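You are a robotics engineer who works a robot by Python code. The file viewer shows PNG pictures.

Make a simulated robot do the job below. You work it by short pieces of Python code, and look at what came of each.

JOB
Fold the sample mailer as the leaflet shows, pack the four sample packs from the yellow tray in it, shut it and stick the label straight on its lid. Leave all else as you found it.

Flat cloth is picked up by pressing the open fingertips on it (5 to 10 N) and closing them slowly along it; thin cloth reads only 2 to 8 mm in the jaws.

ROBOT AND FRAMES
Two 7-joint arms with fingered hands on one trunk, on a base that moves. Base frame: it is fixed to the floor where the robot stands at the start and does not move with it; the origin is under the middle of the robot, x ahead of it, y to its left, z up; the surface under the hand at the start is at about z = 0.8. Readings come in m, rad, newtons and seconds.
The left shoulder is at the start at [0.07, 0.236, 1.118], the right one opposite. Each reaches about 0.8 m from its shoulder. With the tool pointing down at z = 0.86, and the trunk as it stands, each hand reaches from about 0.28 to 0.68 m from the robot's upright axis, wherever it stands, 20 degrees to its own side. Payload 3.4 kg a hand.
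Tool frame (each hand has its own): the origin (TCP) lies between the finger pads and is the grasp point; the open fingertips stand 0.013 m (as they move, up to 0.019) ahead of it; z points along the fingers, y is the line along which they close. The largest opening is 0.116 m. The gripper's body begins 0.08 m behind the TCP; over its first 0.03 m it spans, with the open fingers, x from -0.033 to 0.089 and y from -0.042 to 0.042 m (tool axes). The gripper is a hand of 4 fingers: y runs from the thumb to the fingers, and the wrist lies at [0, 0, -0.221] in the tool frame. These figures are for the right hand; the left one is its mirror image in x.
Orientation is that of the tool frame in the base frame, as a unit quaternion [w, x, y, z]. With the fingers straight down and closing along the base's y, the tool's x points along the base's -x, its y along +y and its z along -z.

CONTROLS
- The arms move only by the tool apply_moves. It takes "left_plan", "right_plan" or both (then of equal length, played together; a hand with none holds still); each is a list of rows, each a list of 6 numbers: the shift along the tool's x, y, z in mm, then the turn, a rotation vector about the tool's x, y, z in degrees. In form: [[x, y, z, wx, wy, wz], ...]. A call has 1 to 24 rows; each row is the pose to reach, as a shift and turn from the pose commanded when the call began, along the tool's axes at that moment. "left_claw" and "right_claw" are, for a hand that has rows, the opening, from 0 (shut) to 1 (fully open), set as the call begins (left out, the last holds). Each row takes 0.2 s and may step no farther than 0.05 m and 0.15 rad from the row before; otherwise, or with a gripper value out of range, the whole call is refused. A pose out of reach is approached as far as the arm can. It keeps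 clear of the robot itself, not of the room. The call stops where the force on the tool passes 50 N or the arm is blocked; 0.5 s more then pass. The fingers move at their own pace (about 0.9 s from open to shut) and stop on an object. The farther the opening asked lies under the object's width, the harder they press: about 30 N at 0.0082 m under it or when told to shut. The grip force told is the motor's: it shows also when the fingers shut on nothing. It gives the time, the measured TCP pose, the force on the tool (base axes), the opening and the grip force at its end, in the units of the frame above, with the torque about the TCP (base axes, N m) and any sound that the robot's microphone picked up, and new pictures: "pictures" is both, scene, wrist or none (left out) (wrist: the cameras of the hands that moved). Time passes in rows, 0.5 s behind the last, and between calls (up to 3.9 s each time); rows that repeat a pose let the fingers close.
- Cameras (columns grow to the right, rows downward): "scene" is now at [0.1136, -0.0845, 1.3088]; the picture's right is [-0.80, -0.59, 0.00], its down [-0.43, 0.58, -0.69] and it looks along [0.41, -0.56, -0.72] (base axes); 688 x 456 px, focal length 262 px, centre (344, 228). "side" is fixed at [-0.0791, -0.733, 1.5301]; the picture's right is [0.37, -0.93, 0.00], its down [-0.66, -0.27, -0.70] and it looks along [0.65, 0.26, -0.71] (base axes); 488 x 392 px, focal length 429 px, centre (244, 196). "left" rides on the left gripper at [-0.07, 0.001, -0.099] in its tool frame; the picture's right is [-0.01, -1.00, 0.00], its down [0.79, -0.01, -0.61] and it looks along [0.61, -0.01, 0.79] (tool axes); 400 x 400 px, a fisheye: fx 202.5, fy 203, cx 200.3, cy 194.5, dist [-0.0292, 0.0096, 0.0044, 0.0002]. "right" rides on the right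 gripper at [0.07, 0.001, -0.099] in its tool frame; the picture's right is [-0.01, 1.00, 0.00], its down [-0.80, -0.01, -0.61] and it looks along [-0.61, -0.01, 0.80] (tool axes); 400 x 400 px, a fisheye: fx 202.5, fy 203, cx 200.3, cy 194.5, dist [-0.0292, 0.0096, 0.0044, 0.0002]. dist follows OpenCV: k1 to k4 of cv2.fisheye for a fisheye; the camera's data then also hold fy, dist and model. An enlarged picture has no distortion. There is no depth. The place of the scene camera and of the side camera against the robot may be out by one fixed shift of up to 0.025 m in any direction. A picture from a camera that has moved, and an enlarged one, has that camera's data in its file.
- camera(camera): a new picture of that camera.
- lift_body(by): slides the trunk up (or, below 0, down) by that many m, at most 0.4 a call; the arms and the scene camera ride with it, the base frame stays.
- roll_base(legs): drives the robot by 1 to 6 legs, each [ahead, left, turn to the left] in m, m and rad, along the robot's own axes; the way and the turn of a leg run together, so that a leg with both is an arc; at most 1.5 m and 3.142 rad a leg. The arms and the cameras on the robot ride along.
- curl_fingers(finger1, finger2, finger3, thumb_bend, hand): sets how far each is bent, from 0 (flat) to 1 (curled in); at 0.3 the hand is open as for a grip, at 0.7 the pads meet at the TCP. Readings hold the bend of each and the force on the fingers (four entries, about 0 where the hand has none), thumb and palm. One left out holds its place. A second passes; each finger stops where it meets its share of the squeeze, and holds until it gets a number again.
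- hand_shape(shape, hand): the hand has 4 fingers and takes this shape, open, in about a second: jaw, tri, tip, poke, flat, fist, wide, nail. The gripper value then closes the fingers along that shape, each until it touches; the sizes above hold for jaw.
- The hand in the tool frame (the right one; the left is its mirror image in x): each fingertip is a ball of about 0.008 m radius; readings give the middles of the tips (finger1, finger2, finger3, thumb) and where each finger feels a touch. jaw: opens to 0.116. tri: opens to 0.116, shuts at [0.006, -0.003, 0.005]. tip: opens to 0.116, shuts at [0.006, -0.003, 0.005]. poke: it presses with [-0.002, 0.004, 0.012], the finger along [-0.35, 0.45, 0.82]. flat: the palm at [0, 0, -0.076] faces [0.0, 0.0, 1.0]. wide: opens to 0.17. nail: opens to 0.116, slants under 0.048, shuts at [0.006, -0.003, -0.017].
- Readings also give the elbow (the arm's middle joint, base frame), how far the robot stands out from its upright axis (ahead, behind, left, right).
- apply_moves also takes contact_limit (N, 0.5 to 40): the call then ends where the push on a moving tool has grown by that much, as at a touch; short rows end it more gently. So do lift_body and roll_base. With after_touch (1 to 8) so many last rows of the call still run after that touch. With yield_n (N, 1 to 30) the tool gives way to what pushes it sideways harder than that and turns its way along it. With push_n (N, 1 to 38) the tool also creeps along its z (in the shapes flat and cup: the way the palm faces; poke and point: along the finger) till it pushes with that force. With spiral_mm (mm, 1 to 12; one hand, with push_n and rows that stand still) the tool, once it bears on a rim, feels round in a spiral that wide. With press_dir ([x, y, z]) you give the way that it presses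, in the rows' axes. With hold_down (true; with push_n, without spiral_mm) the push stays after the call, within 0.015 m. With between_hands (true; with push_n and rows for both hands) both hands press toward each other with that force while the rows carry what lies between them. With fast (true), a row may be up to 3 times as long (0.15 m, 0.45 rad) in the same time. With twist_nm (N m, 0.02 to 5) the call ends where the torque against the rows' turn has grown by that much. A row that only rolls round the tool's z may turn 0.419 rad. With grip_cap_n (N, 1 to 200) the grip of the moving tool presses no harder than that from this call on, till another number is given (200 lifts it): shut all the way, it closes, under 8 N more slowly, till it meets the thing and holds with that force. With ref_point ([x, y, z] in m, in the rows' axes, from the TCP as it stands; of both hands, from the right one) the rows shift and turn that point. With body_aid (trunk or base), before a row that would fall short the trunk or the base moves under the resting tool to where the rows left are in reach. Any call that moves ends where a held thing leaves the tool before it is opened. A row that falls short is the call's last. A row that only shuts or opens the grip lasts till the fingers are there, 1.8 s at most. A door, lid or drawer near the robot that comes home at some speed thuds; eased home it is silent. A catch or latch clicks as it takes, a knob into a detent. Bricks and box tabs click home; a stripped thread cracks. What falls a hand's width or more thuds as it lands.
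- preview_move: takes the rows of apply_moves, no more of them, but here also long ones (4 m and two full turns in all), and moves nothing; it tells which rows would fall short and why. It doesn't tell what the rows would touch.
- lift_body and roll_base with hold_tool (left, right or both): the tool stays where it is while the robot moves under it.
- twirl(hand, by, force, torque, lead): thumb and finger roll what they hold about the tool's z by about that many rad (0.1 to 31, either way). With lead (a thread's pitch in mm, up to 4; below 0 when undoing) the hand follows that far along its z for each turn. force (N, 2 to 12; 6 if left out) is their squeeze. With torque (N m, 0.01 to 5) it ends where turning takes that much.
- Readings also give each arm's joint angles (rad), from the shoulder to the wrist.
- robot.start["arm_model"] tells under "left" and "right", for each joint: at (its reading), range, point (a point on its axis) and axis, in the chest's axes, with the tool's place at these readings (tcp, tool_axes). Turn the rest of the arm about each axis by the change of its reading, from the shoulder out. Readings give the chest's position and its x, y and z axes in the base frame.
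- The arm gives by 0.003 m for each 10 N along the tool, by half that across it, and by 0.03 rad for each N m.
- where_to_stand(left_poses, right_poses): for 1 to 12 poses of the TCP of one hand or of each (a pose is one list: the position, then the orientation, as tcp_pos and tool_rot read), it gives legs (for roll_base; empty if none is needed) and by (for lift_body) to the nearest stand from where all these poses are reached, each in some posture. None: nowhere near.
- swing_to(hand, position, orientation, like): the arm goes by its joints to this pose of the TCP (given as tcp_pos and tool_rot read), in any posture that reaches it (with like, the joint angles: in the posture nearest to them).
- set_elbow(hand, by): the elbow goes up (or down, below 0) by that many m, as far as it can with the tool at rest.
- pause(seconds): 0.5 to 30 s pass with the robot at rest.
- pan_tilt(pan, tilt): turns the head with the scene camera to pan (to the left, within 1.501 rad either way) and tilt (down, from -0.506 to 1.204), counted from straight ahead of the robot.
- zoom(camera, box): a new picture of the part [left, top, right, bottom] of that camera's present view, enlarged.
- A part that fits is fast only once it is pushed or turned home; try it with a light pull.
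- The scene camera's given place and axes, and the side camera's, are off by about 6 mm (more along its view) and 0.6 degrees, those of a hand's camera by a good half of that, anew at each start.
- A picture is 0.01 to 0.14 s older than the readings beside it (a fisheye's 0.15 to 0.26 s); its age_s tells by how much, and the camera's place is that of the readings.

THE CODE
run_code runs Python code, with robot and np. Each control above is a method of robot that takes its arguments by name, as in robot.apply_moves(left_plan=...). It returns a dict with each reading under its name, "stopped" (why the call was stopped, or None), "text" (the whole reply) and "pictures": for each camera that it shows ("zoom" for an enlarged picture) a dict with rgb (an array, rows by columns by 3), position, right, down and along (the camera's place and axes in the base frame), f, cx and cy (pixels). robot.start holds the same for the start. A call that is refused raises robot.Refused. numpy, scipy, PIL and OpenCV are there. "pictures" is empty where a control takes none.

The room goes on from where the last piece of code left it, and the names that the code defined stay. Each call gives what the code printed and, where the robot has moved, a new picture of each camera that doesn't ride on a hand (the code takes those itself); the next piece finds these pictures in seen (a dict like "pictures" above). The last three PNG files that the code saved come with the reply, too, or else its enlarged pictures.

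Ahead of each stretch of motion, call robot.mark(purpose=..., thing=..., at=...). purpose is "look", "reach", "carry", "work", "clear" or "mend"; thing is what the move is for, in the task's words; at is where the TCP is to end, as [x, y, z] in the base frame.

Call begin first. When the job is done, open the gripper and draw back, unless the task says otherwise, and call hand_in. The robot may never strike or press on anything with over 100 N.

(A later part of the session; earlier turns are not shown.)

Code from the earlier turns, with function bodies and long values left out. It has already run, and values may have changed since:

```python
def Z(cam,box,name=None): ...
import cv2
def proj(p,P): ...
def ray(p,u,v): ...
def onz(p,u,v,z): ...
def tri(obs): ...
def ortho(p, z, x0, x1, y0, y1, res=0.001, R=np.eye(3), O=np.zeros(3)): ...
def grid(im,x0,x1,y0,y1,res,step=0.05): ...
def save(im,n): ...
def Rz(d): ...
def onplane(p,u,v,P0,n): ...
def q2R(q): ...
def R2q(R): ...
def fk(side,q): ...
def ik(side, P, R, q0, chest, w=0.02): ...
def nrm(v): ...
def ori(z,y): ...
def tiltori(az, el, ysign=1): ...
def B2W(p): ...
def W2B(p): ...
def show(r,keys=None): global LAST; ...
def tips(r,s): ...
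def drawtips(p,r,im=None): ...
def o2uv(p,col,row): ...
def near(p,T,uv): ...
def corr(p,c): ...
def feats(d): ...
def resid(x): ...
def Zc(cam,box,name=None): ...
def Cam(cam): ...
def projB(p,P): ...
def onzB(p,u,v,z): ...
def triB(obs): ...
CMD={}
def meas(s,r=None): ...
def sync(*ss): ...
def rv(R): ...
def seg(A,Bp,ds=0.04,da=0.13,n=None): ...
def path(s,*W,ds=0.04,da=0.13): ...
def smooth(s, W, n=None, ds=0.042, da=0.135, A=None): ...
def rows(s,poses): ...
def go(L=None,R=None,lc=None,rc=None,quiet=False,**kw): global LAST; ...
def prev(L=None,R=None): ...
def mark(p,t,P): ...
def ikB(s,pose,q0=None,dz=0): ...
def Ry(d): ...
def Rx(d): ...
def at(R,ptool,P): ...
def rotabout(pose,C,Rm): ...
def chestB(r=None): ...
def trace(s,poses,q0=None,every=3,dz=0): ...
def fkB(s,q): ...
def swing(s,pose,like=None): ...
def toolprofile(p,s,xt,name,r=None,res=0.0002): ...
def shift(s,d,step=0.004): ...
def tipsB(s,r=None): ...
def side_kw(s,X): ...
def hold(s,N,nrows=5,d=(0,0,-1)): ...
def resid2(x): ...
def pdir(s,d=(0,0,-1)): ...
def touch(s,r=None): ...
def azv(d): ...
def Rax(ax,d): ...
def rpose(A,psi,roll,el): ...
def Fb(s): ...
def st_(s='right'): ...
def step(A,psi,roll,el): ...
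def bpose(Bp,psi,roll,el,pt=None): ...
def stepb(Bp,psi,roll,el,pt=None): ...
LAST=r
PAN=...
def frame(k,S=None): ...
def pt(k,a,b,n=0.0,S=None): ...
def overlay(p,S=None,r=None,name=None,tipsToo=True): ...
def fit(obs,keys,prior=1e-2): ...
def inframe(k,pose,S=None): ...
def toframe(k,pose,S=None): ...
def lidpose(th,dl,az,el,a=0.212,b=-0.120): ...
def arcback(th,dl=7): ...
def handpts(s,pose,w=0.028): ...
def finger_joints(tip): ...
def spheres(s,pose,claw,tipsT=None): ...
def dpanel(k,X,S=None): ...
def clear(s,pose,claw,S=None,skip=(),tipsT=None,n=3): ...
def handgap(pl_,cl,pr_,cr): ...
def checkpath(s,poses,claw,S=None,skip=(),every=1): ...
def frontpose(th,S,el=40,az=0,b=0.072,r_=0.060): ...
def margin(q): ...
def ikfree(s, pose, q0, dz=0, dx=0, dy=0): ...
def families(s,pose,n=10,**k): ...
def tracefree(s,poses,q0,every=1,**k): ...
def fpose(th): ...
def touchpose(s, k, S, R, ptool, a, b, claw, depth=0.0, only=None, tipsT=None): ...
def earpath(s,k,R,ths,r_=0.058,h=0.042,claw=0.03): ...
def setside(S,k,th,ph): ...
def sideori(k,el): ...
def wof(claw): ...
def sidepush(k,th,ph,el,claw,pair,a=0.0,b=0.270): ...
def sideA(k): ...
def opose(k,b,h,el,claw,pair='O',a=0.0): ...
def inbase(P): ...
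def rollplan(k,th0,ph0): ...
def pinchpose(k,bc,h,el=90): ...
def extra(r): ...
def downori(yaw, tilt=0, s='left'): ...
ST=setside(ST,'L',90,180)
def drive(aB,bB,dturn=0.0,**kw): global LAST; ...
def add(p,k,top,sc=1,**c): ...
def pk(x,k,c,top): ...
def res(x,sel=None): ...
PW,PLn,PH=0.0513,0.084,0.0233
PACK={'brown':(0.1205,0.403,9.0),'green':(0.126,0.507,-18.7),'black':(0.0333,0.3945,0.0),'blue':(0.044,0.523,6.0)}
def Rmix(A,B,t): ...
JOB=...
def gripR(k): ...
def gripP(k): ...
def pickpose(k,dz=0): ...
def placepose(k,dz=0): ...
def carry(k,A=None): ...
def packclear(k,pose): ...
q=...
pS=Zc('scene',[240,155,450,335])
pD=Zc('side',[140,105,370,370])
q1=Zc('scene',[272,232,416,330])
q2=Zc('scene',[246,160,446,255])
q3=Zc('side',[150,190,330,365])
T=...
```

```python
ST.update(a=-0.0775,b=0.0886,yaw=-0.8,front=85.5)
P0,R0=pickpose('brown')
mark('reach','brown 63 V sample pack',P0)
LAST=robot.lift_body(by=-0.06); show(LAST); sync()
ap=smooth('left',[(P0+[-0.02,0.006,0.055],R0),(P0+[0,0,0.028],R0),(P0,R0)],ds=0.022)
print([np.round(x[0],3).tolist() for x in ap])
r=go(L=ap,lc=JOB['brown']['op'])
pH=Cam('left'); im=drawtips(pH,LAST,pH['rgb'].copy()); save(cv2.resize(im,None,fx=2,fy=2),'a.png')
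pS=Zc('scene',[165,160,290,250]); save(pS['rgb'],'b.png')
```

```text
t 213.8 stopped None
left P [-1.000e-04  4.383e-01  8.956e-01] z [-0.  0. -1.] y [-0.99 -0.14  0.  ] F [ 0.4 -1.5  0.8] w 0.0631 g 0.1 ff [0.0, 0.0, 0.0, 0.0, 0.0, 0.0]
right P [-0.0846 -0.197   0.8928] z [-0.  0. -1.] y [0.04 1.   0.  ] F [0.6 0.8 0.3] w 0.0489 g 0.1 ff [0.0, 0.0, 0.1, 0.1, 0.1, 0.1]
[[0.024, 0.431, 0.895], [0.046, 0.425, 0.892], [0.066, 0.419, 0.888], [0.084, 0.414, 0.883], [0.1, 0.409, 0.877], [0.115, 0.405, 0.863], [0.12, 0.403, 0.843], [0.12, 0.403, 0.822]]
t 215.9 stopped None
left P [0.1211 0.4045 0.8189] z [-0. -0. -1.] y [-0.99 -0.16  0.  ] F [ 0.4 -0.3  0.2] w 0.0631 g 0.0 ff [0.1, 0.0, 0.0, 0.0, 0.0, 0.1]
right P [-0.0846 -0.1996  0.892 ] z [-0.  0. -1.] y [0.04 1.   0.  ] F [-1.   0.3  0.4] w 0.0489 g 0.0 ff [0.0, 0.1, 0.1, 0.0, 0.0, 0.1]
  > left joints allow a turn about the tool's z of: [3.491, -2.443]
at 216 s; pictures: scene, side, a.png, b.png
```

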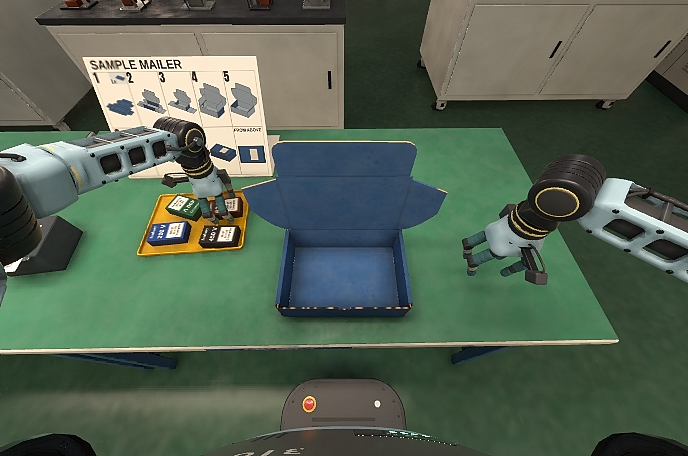

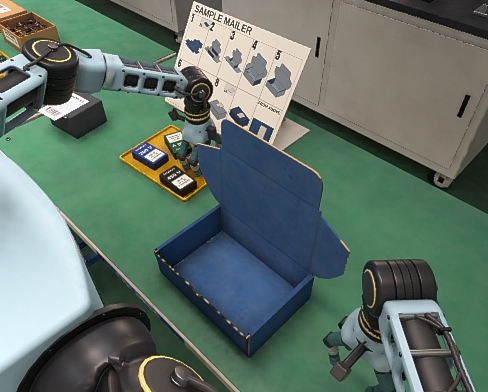

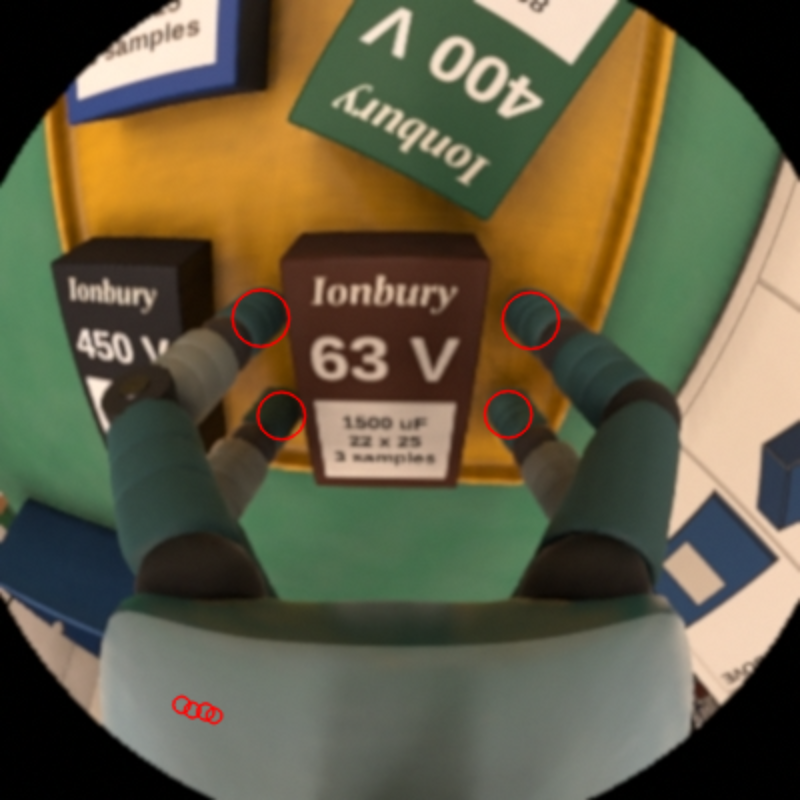

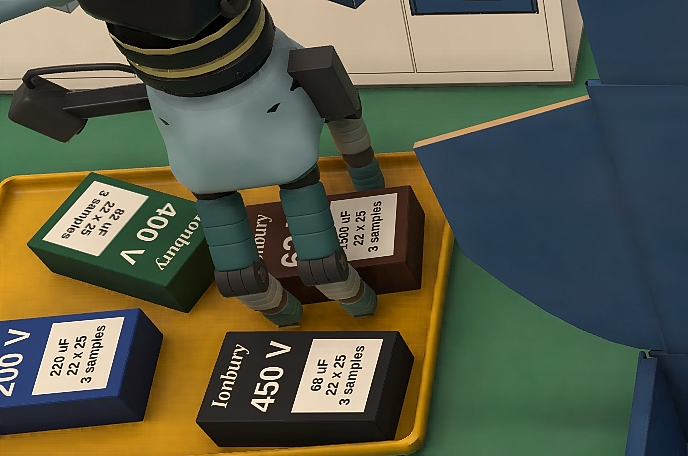

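```python
sync('left')
P0,R0=pickpose('brown'); P0=P0+[-0.001,0,0]
r=go(L=[(P0,R0)]*2,lc=0.25,grip_cap_n=14)
print(r['left_fingertips'],r['left_touch'])
c=carry('brown',A=CMD['left'])
mark('carry','brown 63 V sample pack into the mailer',placepose('brown')[0])
if 0.045<r['left_gripper_width']<0.058 and r['left_grasp_force']>6:
    r=go(L=c)
pH=Cam('left'); save(cv2.resize(pH['rgb'],None,fx=2,fy=2),'a.png')
pS=Zc('scene',[240,190,440,330]); overlay(pS,name='b.png')
```

```text
t 217.4 stopped None
left P [0.119  0.4027 0.8218] z [-0. -0. -1.] y [-0.99 -0.15  0.  ] F [-0.9  0.9  0.2] w 0.0457 g 13.8 ff [12.9, 12.8, 12.5, 0.1, 13.0, 0.1]
right P [-0.0845 -0.1995  0.892 ] z [-0.  0. -1.] y [0.04 1.   0.  ] F [-0.4  0.3  0.2] w 0.0489 g 0.0 ff [0.0, 0.0, 0.0, 0.0, 0.0, 0.0]
  > left joints allow a turn about the tool's z of: [3.491, -2.443]
[[-0.0192, 0.0303, 0.0051], [0.0194, 0.0317, 0.0055], [0.019, -0.0298, 0.004], [-0.0187, -0.0299, 0.0042]] [[-0.0192, 0.0262, 0.004], [0.0189, 0.026, 0.0055], [0.0191, -0.0254, 0.0059], [-0.0188, -0.0255, 0.0043]]
OFF left [-0.0036 -0.0026  0.0014] [-0.004  0.002 -0.004]
t 221.5 stopped None
left P [-0.0683  0.1393  0.8264] z [ 0.  0. -1.] y [-1.    0.02 -0.  ] F [ 0.6 -0.2 -0.8] w 0.0455 g 14.0 ff [12.5, 12.6, 12.4, 0.0, 12.9, 0.1]
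right P [-0.0849 -0.1993  0.8929] z [-0.  0. -1.] y [0.04 1.   0.  ] F [ 0.9 -0.1 -1. ] w 0.0489 g 0.0 ff [0.1, 0.1, 0.1, 0.0, 0.1, 0.0]
  > left joints allow a turn about the tool's z of: [4.363, -1.571]
at 222 s; pictures: scene, side, a.png, b.png
```

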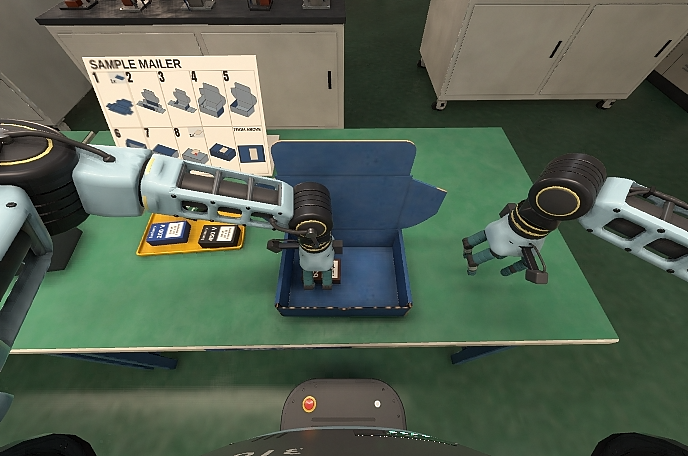

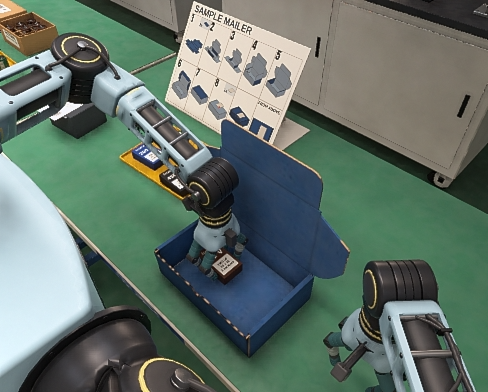

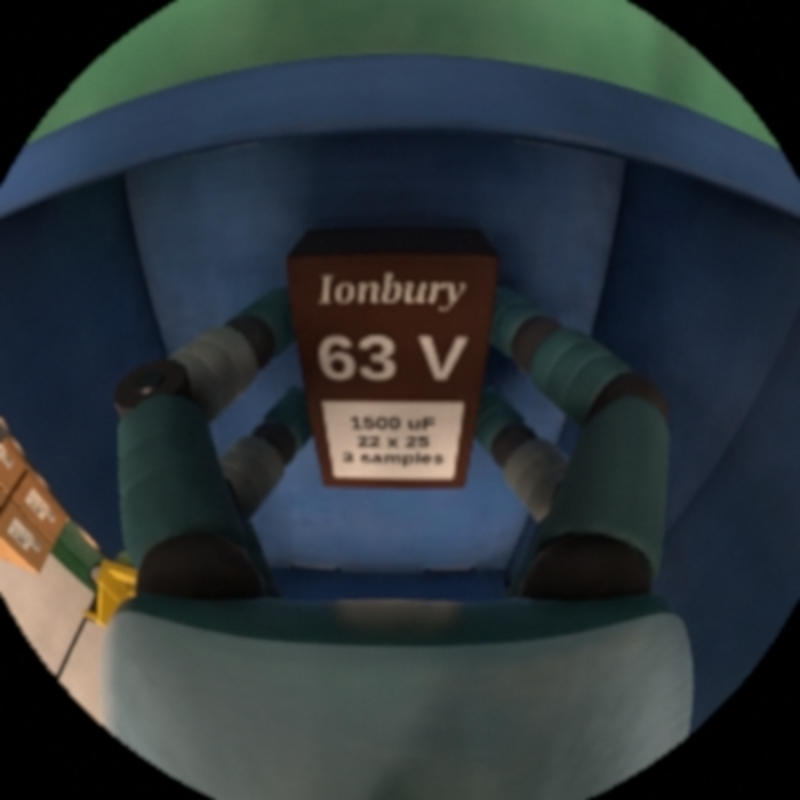

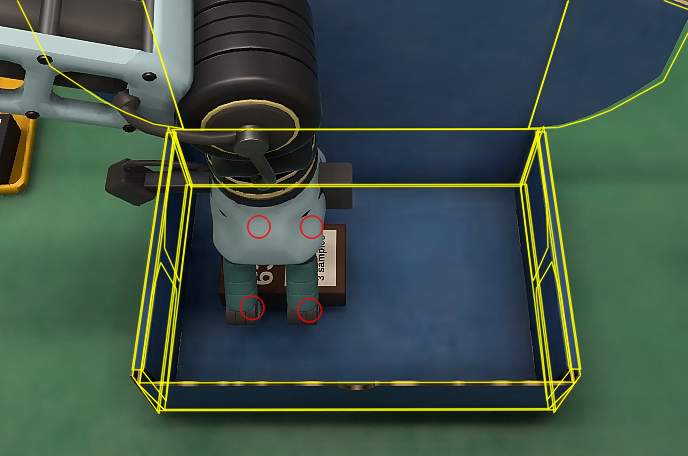

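```python
def inhand(p,uv,ztop):
    # pack centre in the tool frame from its top corners
    P,R=meas('left'); X=np.array([onzB(p,u,v,ztop) for u,v in uv]); return np.round(X.mean(0)-P,4),np.round([np.linalg.norm(X[i]-X[(i+1)%4]) for i in range(4)],4)
zt=meas('left')[0][2]+(0.828-0.8218)
print(inhand(pH,[(288/2,257/2),(499/2,257/2),(466/2,487/2),(326/2,487/2)],zt))
print('scene',onzB(pS,346,288,zt),onzB(pS,219,290,zt),onzB(pS,346,224,zt),meas('left')[0])
def lower(k,extra=0.003,corr=(0,0,0)):
    P1,R1=placepose(k); P1=P1+np.array(corr)
    r=go(L=seg(CMD['left'],(P1-[0,0,extra],R1),0.003,0.05),contact_limit=3.0); return r
r=lower('brown')
print(placepose('brown')[0])
```

```text
(array([-0.0007, -0.    ,  0.0062]), array([0.0505, 0.0839, 0.0506, 0.084 ]))
scene [-0.08970285  0.0957012   0.8326    ] [-0.08978428  0.18069429  0.8326    ] [-0.04192403  0.09529379  0.8326    ] [-0.0683138  0.1393126  0.8264   ]
t 223.1 stopped stopped in row 4 (left hand): the force on the tool changed by as much as was asked; the commanded pose now lies on the row's line, as far along as the tool got
left P [-0.0676  0.1402  0.8189] z [ 0.  0. -1.] y [-1.    0.02 -0.  ] F [-0.5  0.3  0.2] w 0.0459 g 14.1 ff [12.6, 13.3, 12.8, 0.0, 13.2, 0.0]
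right P [-0.0848 -0.1992  0.8928] z [-0.  0. -1.] y [0.04 1.   0.  ] F [-1.1 -0.8  0.5] w 0.0489 g 0.1 ff [0.1, 0.1, 0.0, 0.0, 0.0, 0.0]
  > left joints allow a turn about the tool's z of: [4.363, -1.571]
  > heard: click, click
  > stopped in row 4 (left hand): the force on the tool changed by as much as was asked; the commanded pose now lies on the row's line, as far along as the tool got
[-0.06475419  0.14192724  0.819     ]
at 223 s; pictures: scene, side
```

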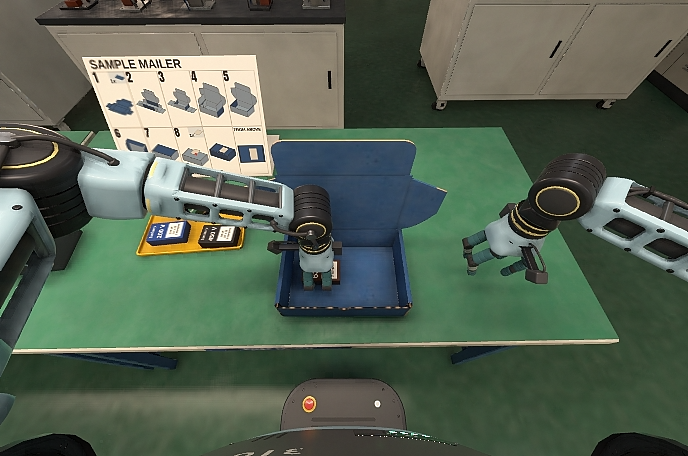

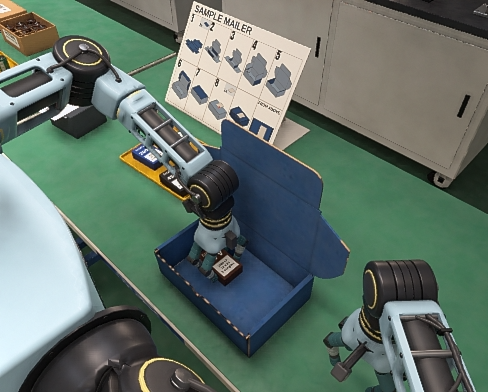

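```python
def back(k,A=None):
    # from the box to the grasp of pack k
    P1,R1=A or CMD['left']; P0,R0=pickpose(k)
    W=[(P1+[0,0,0.035],R1),(P1+[-0.006*(P1[0]>-0.1),0.002,0.078],R1)]
    if P1[1]<0.09: W+=[(np.array([min(P1[0],-0.09),0.11,0.918]),Rmix(R1,R0,0.1))]
    W+=[(np.array([min(-0.105,P1[0]),0.225,0.922]),Rmix(R1,R0,0.3)),(np.array([-0.085,0.33,0.915]),Rmix(R1,R0,0.62))]
    if P0[0]>0.08: W+=[(np.array([0.02,P0[1]-0.07,0.895]),Rmix(R1,R0,0.88))]
    W+=[(P0+[-0.02,-0.012,0.055],R0),(P0+[0,0,0.028],R0),(P0,R0)]
    return smooth('left',W,A=(P1,R1),ds=0.034)
c=back('blue'); print(len(c))
print(sorted([(clear('left',p_,0.81,n=1,skip=('base','table'))[0],i) for i,p_ in enumerate([CMD['left']]+c)])[:5])
print([np.round(x[0],3).tolist() for x in c[-5:]])
mark('reach','blue 200 V sample pack',pickpose('blue')[0])
r=go(L=[CMD['left']]*2+c,lc=JOB['blue']['op'])
pH=Cam('left'); save(cv2.resize(pH['rgb'],None,fx=2,fy=2),'a.png')
pS=Zc('scene',[262,215,426,330]); save(pS['rgb'],'b.png')
```

```text
18
[((5.5, 'lid', 'pip3'), 1), ((5.8, 'back', 'pip3'), 0), ((8.7, 'lid', 'pip3'), 2), ((14.5, 'lid', 'pip3'), 3), ((22.5, 'innerL', 'tip0'), 4)]
[[-0.014, 0.468, 0.895], [0.005, 0.492, 0.888], [0.023, 0.51, 0.878], [0.043, 0.522, 0.854], [0.044, 0.523, 0.822]]
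t 229.3 stopped None
left P [0.0469 0.5203 0.8233] z [-0.01  0.07 -1.  ] y [-0.1   0.99  0.07] F [-0.  -0.2 -0.2] w 0.0938 g 0.1 ff [0.1, 0.1, 0.0, 0.0, 0.0, 0.0]
right P [-0.0841 -0.1987  0.8923] z [-0.  0. -1.] y [0.04 1.   0.  ] F [-0.  -0.2  0.4] w 0.0489 g 0.2 ff [0.0, 0.1, 0.0, 0.0, 0.0, 0.1]
  > left joints allow a turn about the tool's z of: [1.745, -4.189]
at 229 s; pictures: scene, side, a.png, b.png
```

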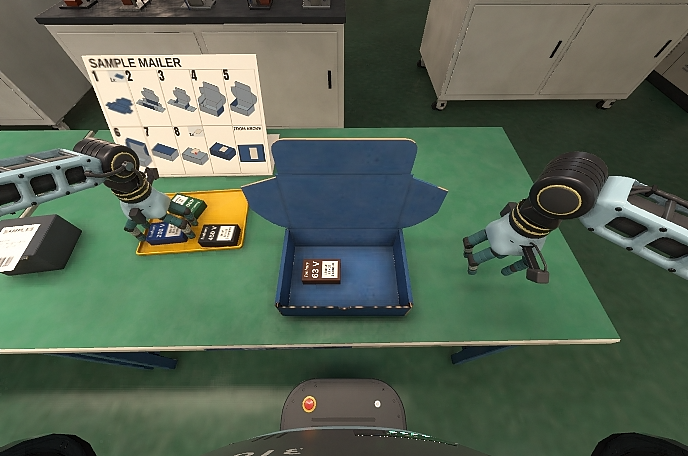

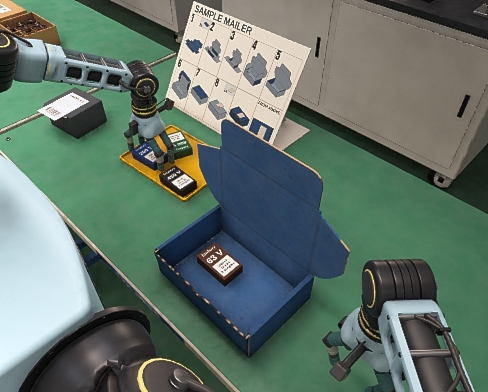

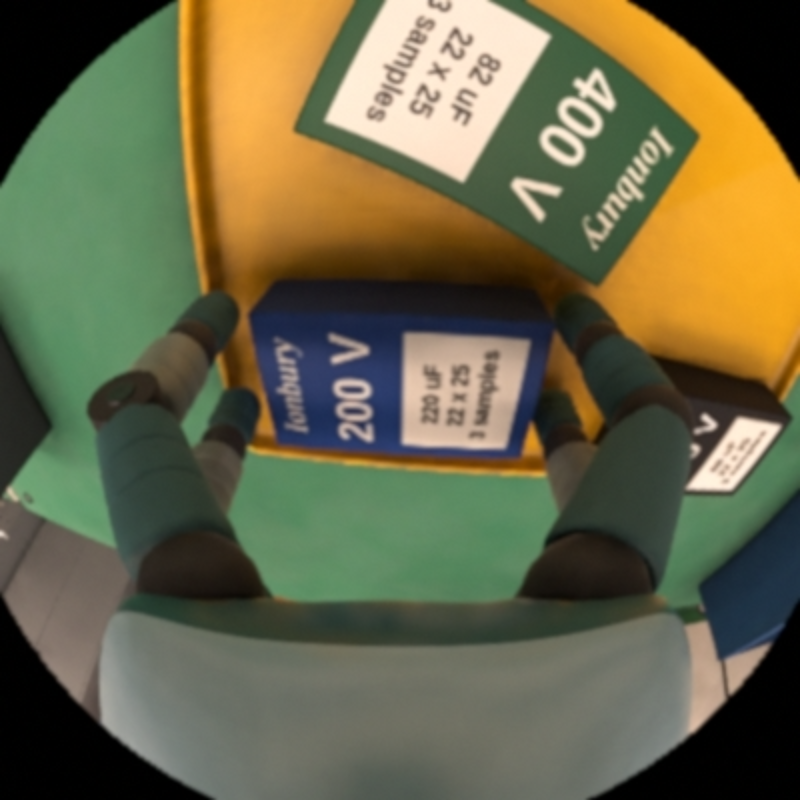

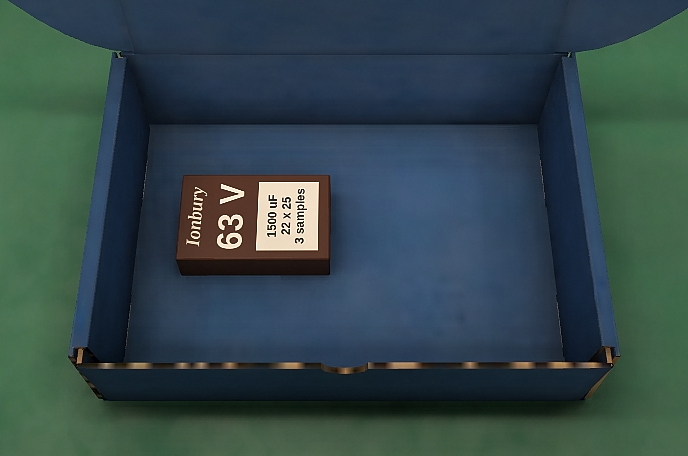

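```python
off,dims=inhand(pH,[(249/2,315/2),(553/2,322/2),(521/2,457/2),(277/2,442/2)],0.828); print(off,dims)
BR=np.array([onzB(pS,u,v,0.8253) for u,v in ((183,175),(331,175),(330,260),(176,260))]); print('brown',BR.mean(0),np.round(BR,4).tolist())
print('box',onzB(pS,150,125,0.802),onzB(pS,538,125,0.802),onzB(pS,76,365,0.877),onzB(pS,613,365,0.877))
sync('left'); P,R=CMD['left']
r=go(L=[(P+[off[0],off[1],0],R)]*2,lc=0.5,grip_cap_n=14)
print(r['left_fingertips'],r['left_touch'])
JOB['blue']['to']=(-0.0465,0.0525); JOB['black']['to']=(-0.0465,-0.0525)
def carry2(k,hover=0.03):
    c=carry(k,A=CMD['left']); P1,R1=placepose(k)
    c=[x for i,x in enumerate(c) if i<len(c)-3 or x[0][2]>P1[2]+hover+0.012]+[(P1+[0,0,hover],R1)]
    return c
c=carry2('blue'); print([np.round(x[0],3).tolist() for x in c[-4:]])
mark('carry','blue 200 V sample pack into the mailer',placepose('blue')[0])
if 0.075<r['left_gripper_width']<0.09 and r['left_grasp_force']>6:
    r=go(L=c)
pH=Cam('left'); save(cv2.resize(pH['rgb'],None,fx=2,fy=2),'a.png')
pS=Zc('scene',[262,215,426,330]); save(pS['rgb'],'b.png')
```

```text
[-0.0035 -0.0012  0.0047] [0.0841 0.052  0.0856 0.05  ]
brown [-0.06596443  0.13923957  0.8253    ] [[-0.0392, 0.1819, 0.8253], [-0.0405, 0.096, 0.8253], [-0.0928, 0.097, 0.8253], [-0.0915, 0.1821, 0.8253]]
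box [0.00778935 0.20874878 0.802     ] [ 0.00410186 -0.03342704  0.802     ] [-0.1646062   0.21687942  0.877     ] [-0.16851988 -0.0364964   0.877     ]
t 230.3 stopped None
left P [0.0429 0.5198 0.8231] z [-0.01  0.07 -1.  ] y [-0.1   0.99  0.07] F [0.5 0.7 0.2] w 0.0781 g 13.9 ff [12.6, 12.3, 11.1, 0.0, 13.9, 0.0]
right P [-0.084  -0.1987  0.8923] z [-0.  0. -1.] y [0.04 1.   0.  ] F [ 0.3  1.  -0.6] w 0.0489 g 0.0 ff [0.0, 0.1, 0.0, 0.0, 0.0, 0.0]
  > left joints allow a turn about the tool's z of: [1.745, -4.189]
[[-0.0189, 0.0474, 0.0046], [0.0189, 0.0471, 0.0045], [0.0198, -0.0478, 0.0052], [-0.0191, -0.046, 0.0052]] [[-0.0194, 0.0422, 0.004], [0.0194, 0.0412, 0.0034], [0.0197, -0.0418, 0.0048], [-0.0198, -0.0425, 0.005]]
[[-0.123, 0.193, 0.924], [-0.123, 0.162, 0.919], [-0.123, 0.143, 0.893], [-0.123, 0.141, 0.85]]
t 234.2 stopped None
left P [-0.1238  0.1415  0.8503] z [ 0.    0.07 -1.  ] y [0.01 1.   0.07] F [-0.5 -0.4 -0.4] w 0.0778 g 14.0 ff [12.9, 12.3, 11.2, 0.0, 13.9, 0.0]
right P [-0.0835 -0.1989  0.8919] z [-0.  0. -1.] y [0.04 1.   0.  ] F [0.5 0.1 0.3] w 0.0489 g 0.1 ff [0.0, 0.0, 0.1, 0.0, 0.1, 0.0]
  > left joints allow a turn about the tool's z of: [2.967, -2.967]
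at 234 s; pictures: scene, side, a.png, b.png
```

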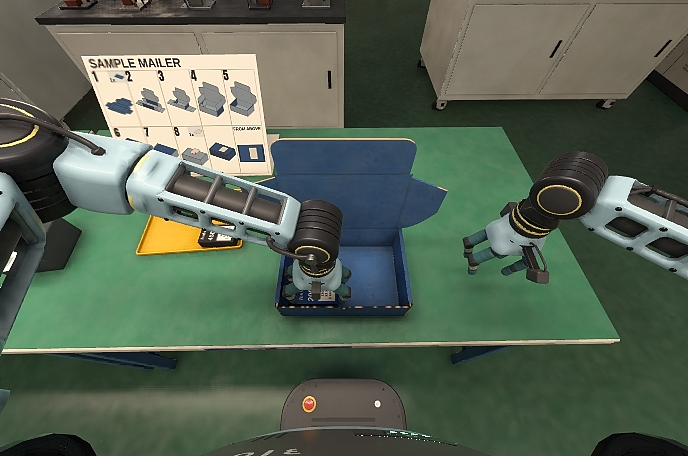

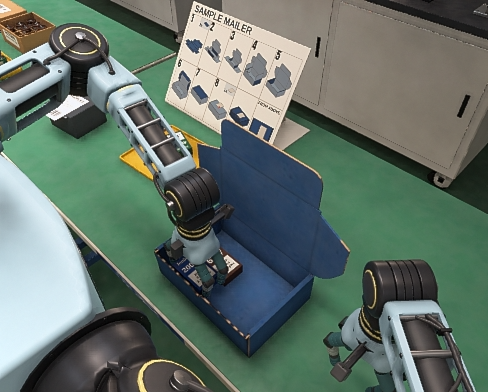

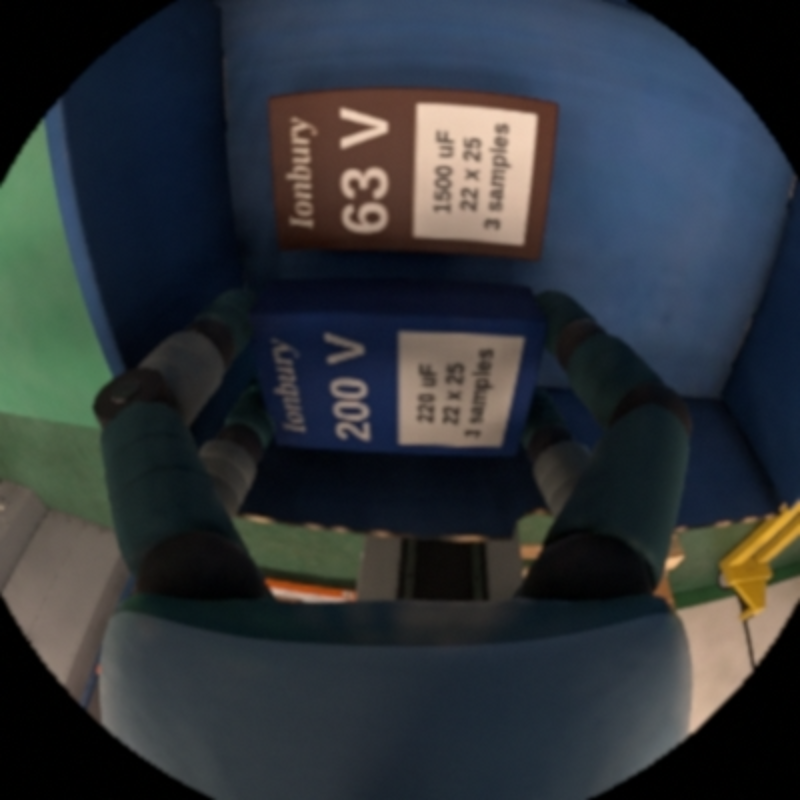

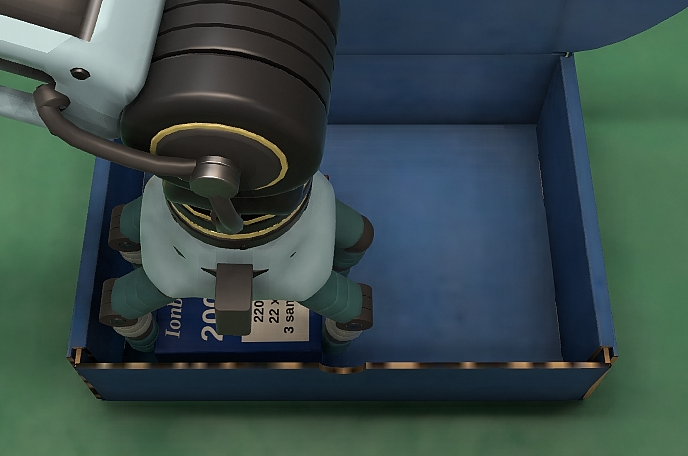

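```python
zt=meas('left')[0][2]+(0.828-0.8231)
Xb=np.array([onzB(pH,u/2,v/2,zt) for u,v in ((251,314),(547,320),(520,456),(278,442))]); print(np.round(Xb,4),Xb.mean(0)-meas('left')[0])
Xr=np.array([onzB(pH,u/2,v/2,0.8253) for u,v in ((280,248),(542,259),(559,103),(270,98))]); print(np.round(Xr,4))
print('scene near top edge',onzB(pS,157,351,zt),onzB(pS,318,352,zt))
```

```text
[[-0.0975  0.1805  0.8552]
 [-0.0966  0.1013  0.8552]
 [-0.1467  0.0996  0.8552]
 [-0.1459  0.1816  0.8552]] [ 0.00205168 -0.00078289  0.0049    ]
[[-0.0881  0.1811  0.8253]
 [-0.0895  0.0964  0.8253]
 [-0.0388  0.096   0.8253]
 [-0.038   0.1803  0.8253]]
scene near top edge [-0.15164945  0.18227921  0.8552    ] [-0.15341233  0.10229215  0.8552    ]
at 234 s; pictures: none, as the robot has not moved
```

```python
sync('left')
P1,R1=placepose('blue'); P1=np.array([-0.1203,0.1412,P1[2]])
rows_=seg(CMD['left'],(P1+[0,0,0.012],R1),0.005,0.05)+seg((P1+[0,0,0.012],R1),(P1-[0,0,0.003],R1),0.004,0.05)
r=go(L=rows_,contact_limit=3.0)
pH=Cam('left'); save(cv2.resize(pH['rgb'],None,fx=2,fy=2),'a.png')
```

```text
t 236.5 stopped stopped in row 8 (left hand): the force on the tool changed by as much as was asked; the commanded pose now lies on the row's line, as far along as the tool got
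left P [-0.12    0.1429  0.8216] z [-0.    0.07 -1.  ] y [0.02 1.   0.07] F [-0.3  0.8 -0.5] w 0.0774 g 13.9 ff [13.4, 12.7, 11.9, 0.0, 14.2, 0.0]
right P [-0.0833 -0.1989  0.8916] z [-0.  0. -1.] y [0.04 1.   0.  ] F [-0.6 -0.8  0.9] w 0.0489 g 0.1 ff [0.0, 0.1, 0.0, 0.0, 0.1, 0.0]
  > left joints allow a turn about the tool's z of: [2.967, -2.967]
  > stopped in row 8 (left hand): the force on the tool changed by as much as was asked; the commanded pose now lies on the row's line, as far along as the tool got
at 236 s; pictures: scene, side, a.png
```

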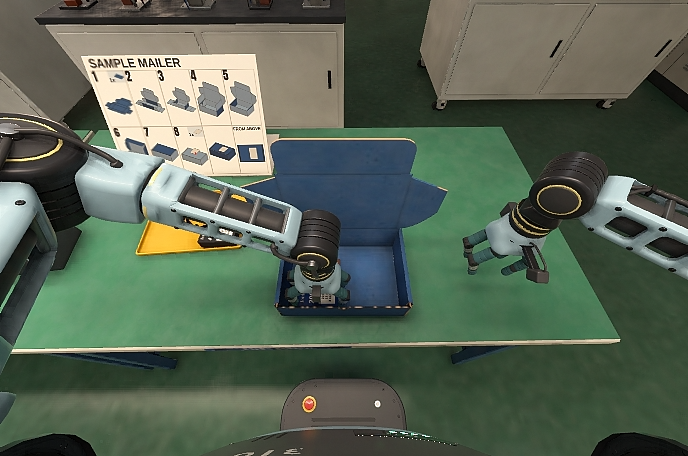

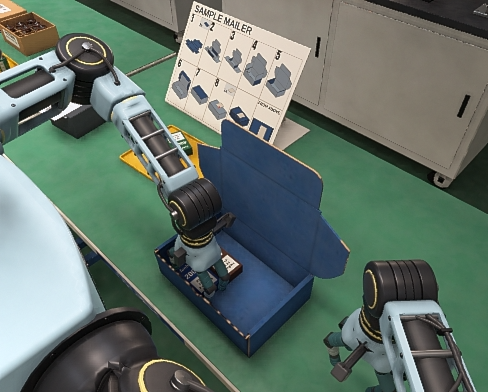

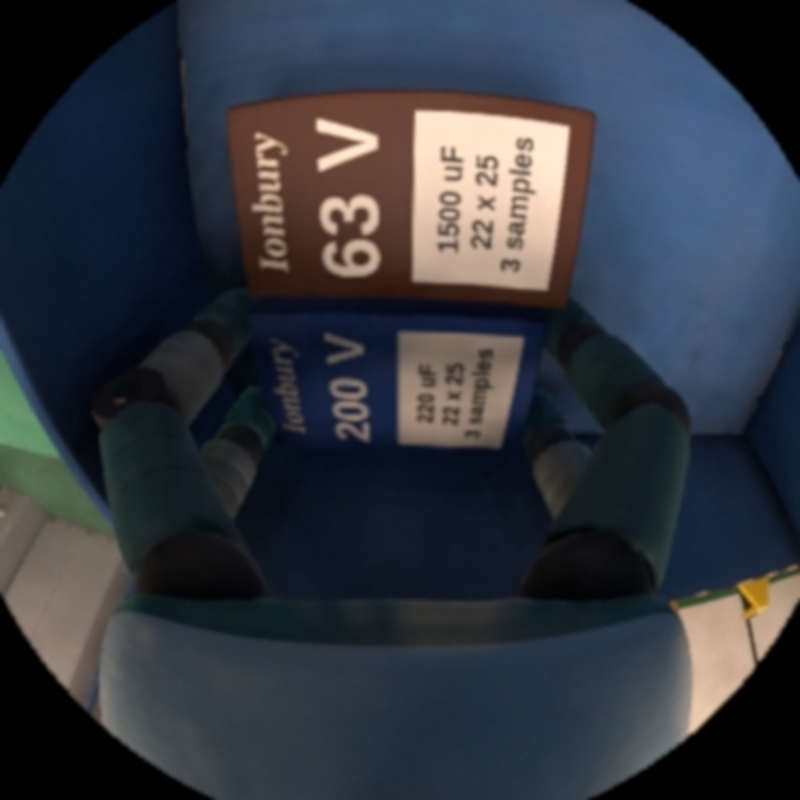

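```python
c=back('green'); i0=next(i for i,x in enumerate(c) if x[0][0]>0.0)
print(len(c),i0,[np.round(x[0],3).tolist() for x in c[i0-1:]])
print(sorted([(clear('left',p_,0.77,n=1,skip=('base','table'))[0],i) for i,p_ in enumerate([CMD['left']]+c)])[:5])
mark('reach','green 400 V sample pack',pickpose('green')[0])
r=go(L=[CMD['left']]*2+c[:i0+1],lc=JOB['blue']['rel'])
sync('left')
r=go(L=c[i0+1:],lc=JOB['green']['op'])
pH=Cam('left'); save(cv2.resize(pH['rgb'],None,fx=2,fy=2),'a.png')
pS=Zc('scene',[262,215,426,330]); save(pS['rgb'],'b.png')
```

```text
18 12 [[-0.005, 0.416, 0.9], [0.021, 0.438, 0.895], [0.049, 0.458, 0.891], [0.078, 0.477, 0.887], [0.104, 0.494, 0.879], [0.125, 0.507, 0.856], [0.126, 0.507, 0.824]]
[((3.8, 'innerL', 'pip1'), 0), ((6.4, 'innerL', 'mid1'), 1), ((9.5, 'innerL', 'tip0'), 2), ((17.4, 'innerL', 'tip0'), 3), ((24.7, 'sideL', 'tip2'), 7)]
t 240.8 stopped None
left P [0.0203 0.4376 0.8966] z [-0.01  0.01 -1.  ] y [-0.89  0.45  0.01] F [-0.6  0.9 -0.3] w 0.0878 g 0.1 ff [0.0, 0.0, 0.1, 0.1, 0.0, 0.0]
right P [-0.0856 -0.1992  0.8923] z [-0.  0. -1.] y [0.04 1.   0.  ] F [-0.7  0.3 -0.5] w 0.0489 g 0.0 ff [0.0, 0.0, 0.0, 0.1, 0.1, 0.0]
  > left joints allow a turn about the tool's z of: [2.967, -2.793]
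t 242.4 stopped None
left P [0.1259 0.5073 0.8233] z [-0. -0. -1.] y [-0.95  0.33  0.  ] F [-0.6 -0.1 -0.1] w 0.0612 g 0.0 ff [0.0, 0.1, 0.1, 0.1, 0.1, 0.0]
right P [-0.0853 -0.1991  0.8923] z [-0.  0. -1.] y [0.04 1.   0.  ] F [-0.1  0.9  0.1] w 0.0489 g 0.1 ff [0.0, 0.1, 0.1, 0.0, 0.0, 0.1]
  > left joints allow a turn about the tool's z of: [2.618, -3.316]
at 242 s; pictures: scene, side, a.png, b.png
```

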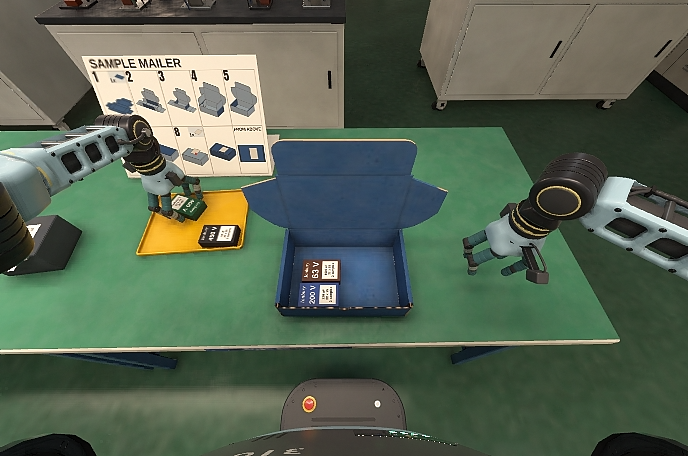

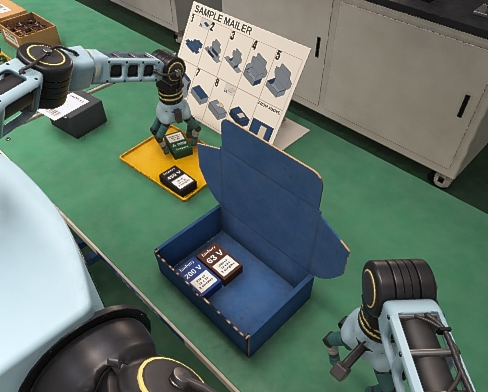

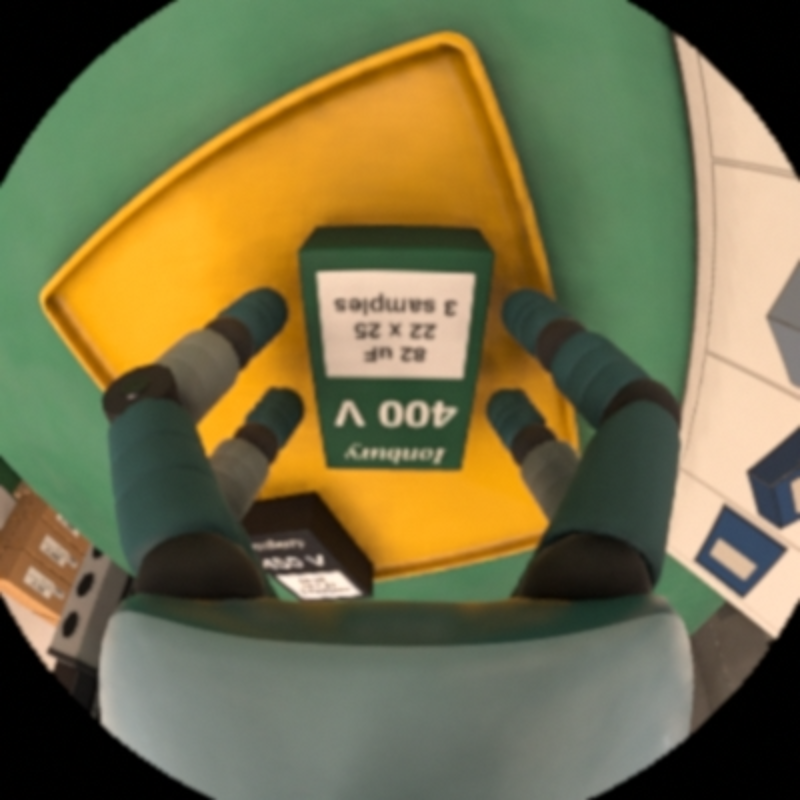

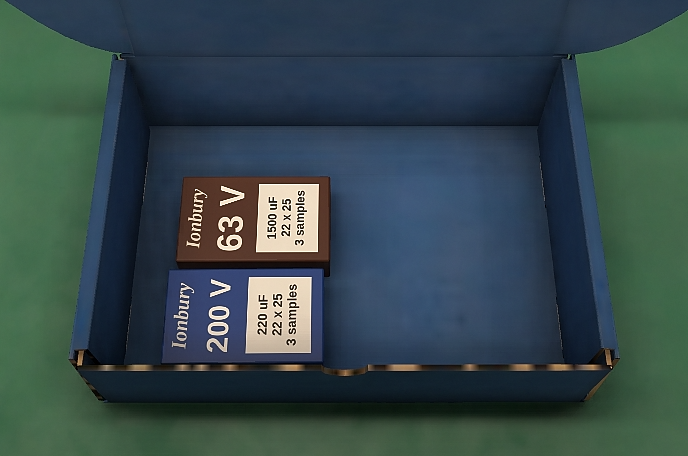

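```python
off,dims=inhand(pH,[(299/2,251/2),(494/2,254/2),(461/2,470/2),(327/2,468/2)],0.828); print(off,dims)
offT=CMD['left'][1].T@np.array([off[0],off[1],0]); offP=gripR('green')@(offT*[1,0,0]); print(offP)
JOB['green']['to']=(0.0115,-0.0535-offP[1])
r=go(L=[CMD['left']]*2,lc=0.25,grip_cap_n=14)
c=carry('green',A=CMD['left'])
print(sorted([(clear('left',p_,0.46,n=1,skip=('base','table'))[0],i) for i,p_ in enumerate(c)])[:3])
mark('carry','green 400 V sample pack into the mailer',placepose('green')[0])
if 0.042<r['left_gripper_width']<0.058 and r['left_grasp_force']>6:
    r=go(L=c)
print(placepose('green')[0])
pH=Cam('left'); save(cv2.resize(pH['rgb'],None,fx=2,fy=2),'a.png')
```

```text
[-0.0005  0.0045  0.0047] [0.0475 0.0772 0.0472 0.0772]
[-9.10858001e-19  4.10213975e-03  0.00000000e+00]
t 243.5 stopped None
left P [0.1255 0.5076 0.8227] z [ 0.  0. -1.] y [-0.95  0.33  0.  ] F [ 0.1  0.1 -0.6] w 0.0457 g 14.2 ff [12.9, 12.8, 12.7, 0.0, 13.1, 0.0]
right P [-0.0851 -0.1991  0.8921] z [-0.  0. -1.] y [0.04 1.   0.  ] F [ 0.1 -0.2  0.6] w 0.0489 g 0.1 ff [0.0, 0.1, 0.0, 0.0, 0.0, 0.0]
  > left joints allow a turn about the tool's z of: [2.618, -3.316]
[((8.1, 'lid', 'pip2'), 19), ((8.4, 'back', 'pip2'), 20), ((11.0, 'lid', 'pip2'), 18)]
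t 249.0 stopped None
left P [-0.0649  0.0306  0.8258] z [ 0. -0. -1.] y [-1.    0.02 -0.  ] F [-1.   1.1  0.2] w 0.0451 g 14.3 ff [12.6, 12.5, 12.6, 0.0, 12.8, 0.0]
right P [-0.0835 -0.2004  0.8922] z [-0.  0. -1.] y [0.04 1.   0.  ] F [-0.3  0.1 -1.5] w 0.0489 g 0.1 ff [0.0, 0.1, 0.1, 0.1, 0.1, 0.0]
  > left joints allow a turn about the tool's z of: [4.363, -1.571]
[-0.06680537  0.03084291  0.821     ]
at 249 s; pictures: scene, side, a.png
```

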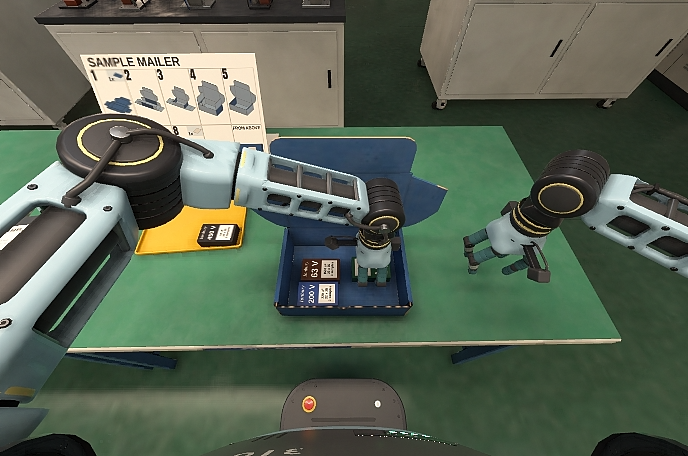

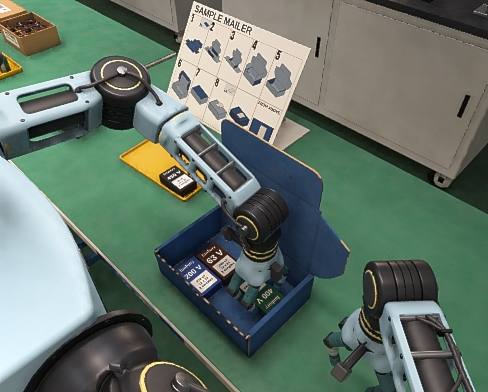

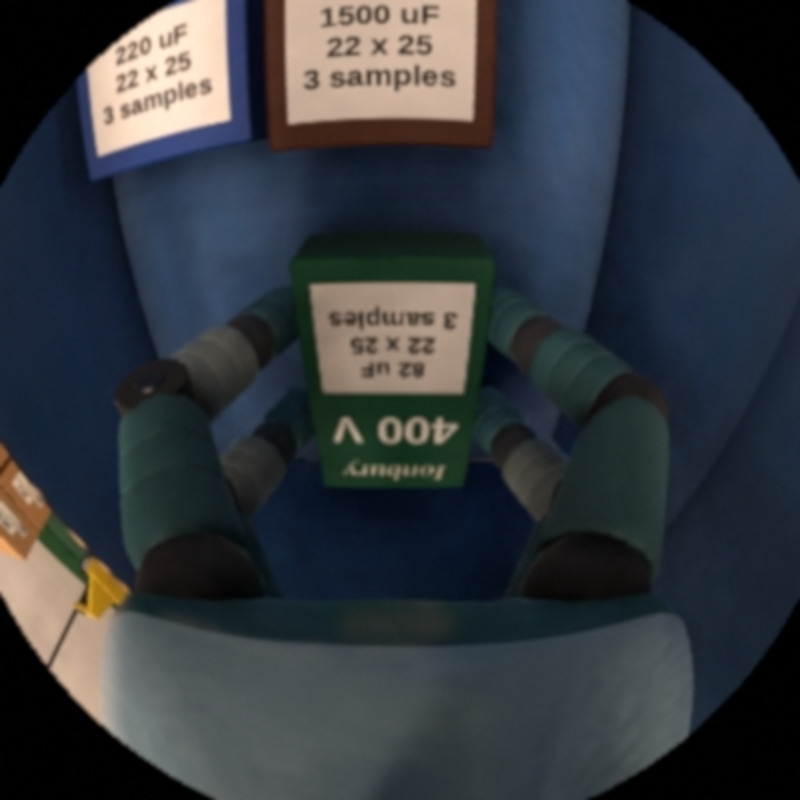

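```python
sync('left'); JOB['green']['to']=(0.012,-0.055)
r=lower('green')
c=back('black'); i0=next(i for i,x in enumerate(c) if x[0][1]>0.31)
print(len(c),i0,[np.round(x[0],3).tolist() for x in c[i0-1:]])
cl_=sorted([(clear('left',p_,0.80,n=1,skip=('base','table'))[0],i) for i,p_ in enumerate([CMD['left']]+c)])[:5]; print(cl_)
```

```text
t 250.3 stopped stopped in row 3 (left hand): the force on the tool changed by as much as was asked; the commanded pose now lies on the row's line, as far along as the tool got
left P [-0.0673  0.0343  0.8203] z [ 0. -0. -1.] y [-1.    0.01 -0.  ] F [-0.1 -0.7  0.6] w 0.0455 g 14.0 ff [13.3, 13.2, 12.6, 0.0, 14.0, 0.0]
right P [-0.0833 -0.2003  0.8921] z [-0.  0. -1.] y [0.04 1.   0.  ] F [ 0.8 -0.4  0.1] w 0.0489 g 0.0 ff [0.0, 0.1, 0.1, 0.0, 0.2, 0.0]
  > left joints allow a turn about the tool's z of: [4.363, -1.571]
  > stopped in row 3 (left hand): the force on the tool changed by as much as was asked; the commanded pose now lies on the row's line, as far along as the tool got
18 10 [[-0.098, 0.287, 0.92], [-0.091, 0.315, 0.917], [-0.082, 0.334, 0.914], [-0.065, 0.349, 0.909], [-0.04, 0.36, 0.902], [-0.013, 0.371, 0.893], [0.011, 0.381, 0.88], [0.032, 0.394, 0.857], [0.033, 0.395, 0.823]]
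[((3.8, 'lid', 'pip3'), 1), ((4.1, 'back', 'pip3'), 0), ((7.6, 'lid', 'pip3'), 2), ((13.4, 'lid', 'pip3'), 3), ((21.0, 'lid', 'pip3'), 4)]
at 250 s; pictures: scene, side
```

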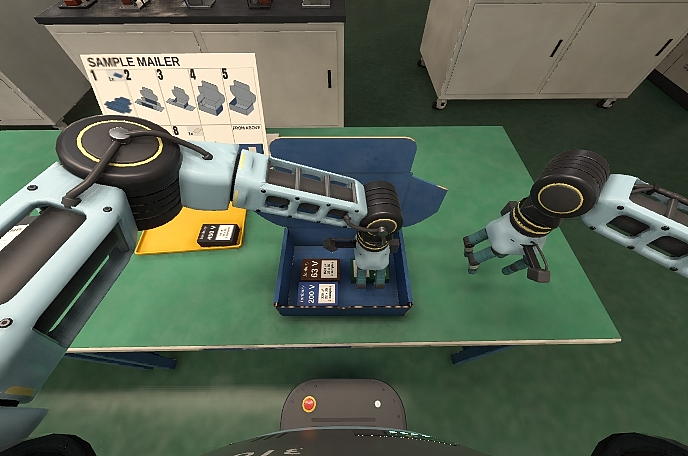

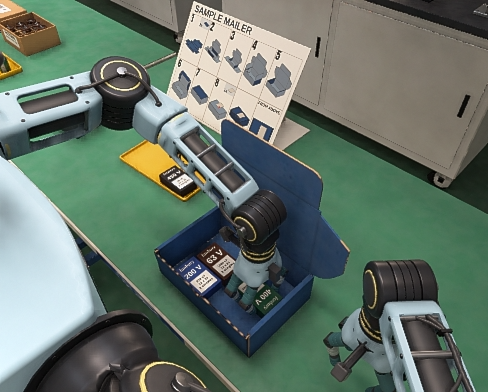

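```python
i0=12
print(sorted([(clear('left',p_,0.80,n=1,skip=('base','table'))[0],i) for i,p_ in enumerate(c[8:])])[:3])
mark('reach','black 450 V sample pack',pickpose('black')[0])
r=go(L=[CMD['left']]*2+c[:i0+1],lc=0.58)
sync('left')
r=go(L=c[i0+1:],lc=JOB['black']['op'])
pH=Cam('left'); save(cv2.resize(pH['rgb'],None,fx=2,fy=2),'a.png'); print(pH.get('age_s'))
pS=Zc('scene',[262,215,426,330]); save(pS['rgb'],'b.png')
pT=Zc('scene',[165,190,265,270]); save(pT['rgb'],'c.png')
```

```text
[((28.7, 'innerL', 'tip2'), 0), ((29.8, 'dustL', 'pip3'), 5), ((31.4, 'sideL', 'tip2'), 1)]
t 254.9 stopped None
left P [-0.0674  0.3472  0.9106] z [ 0.01 -0.05 -1.  ] y [-0.41  0.91 -0.05] F [-0.1 -0.7  0.2] w 0.0671 g 0.0 ff [0.0, 0.0, 0.0, 0.0, 0.0, 0.0]
right P [-0.0849 -0.1987  0.8928] z [-0.  0. -1.] y [0.04 1.   0.  ] F [0.  0.4 0.4] w 0.0489 g 0.1 ff [0.1, 0.0, 0.1, 0.0, 0.0, 0.0]
  > left joints allow a turn about the tool's z of: [2.793, -3.142]
t 257.0 stopped None
left P [0.0329 0.3963 0.8248] z [-0.   -0.07 -1.  ] y [-0.    1.   -0.07] F [-0.3  0.5 -0.5] w 0.0925 g 0.0 ff [0.0, 0.0, 0.1, 0.0, 0.0, 0.0]
right P [-0.0847 -0.1987  0.8927] z [-0.  0. -1.] y [0.04 1.   0.  ] F [-0.2  0.4  0.2] w 0.0489 g 0.1 ff [0.0, 0.1, 0.0, 0.0, 0.0, 0.0]
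  > left joints allow a turn about the tool's z of: [1.92, -4.014]
0.254
at 257 s; pictures: scene, side, a.png, b.png, c.png
```

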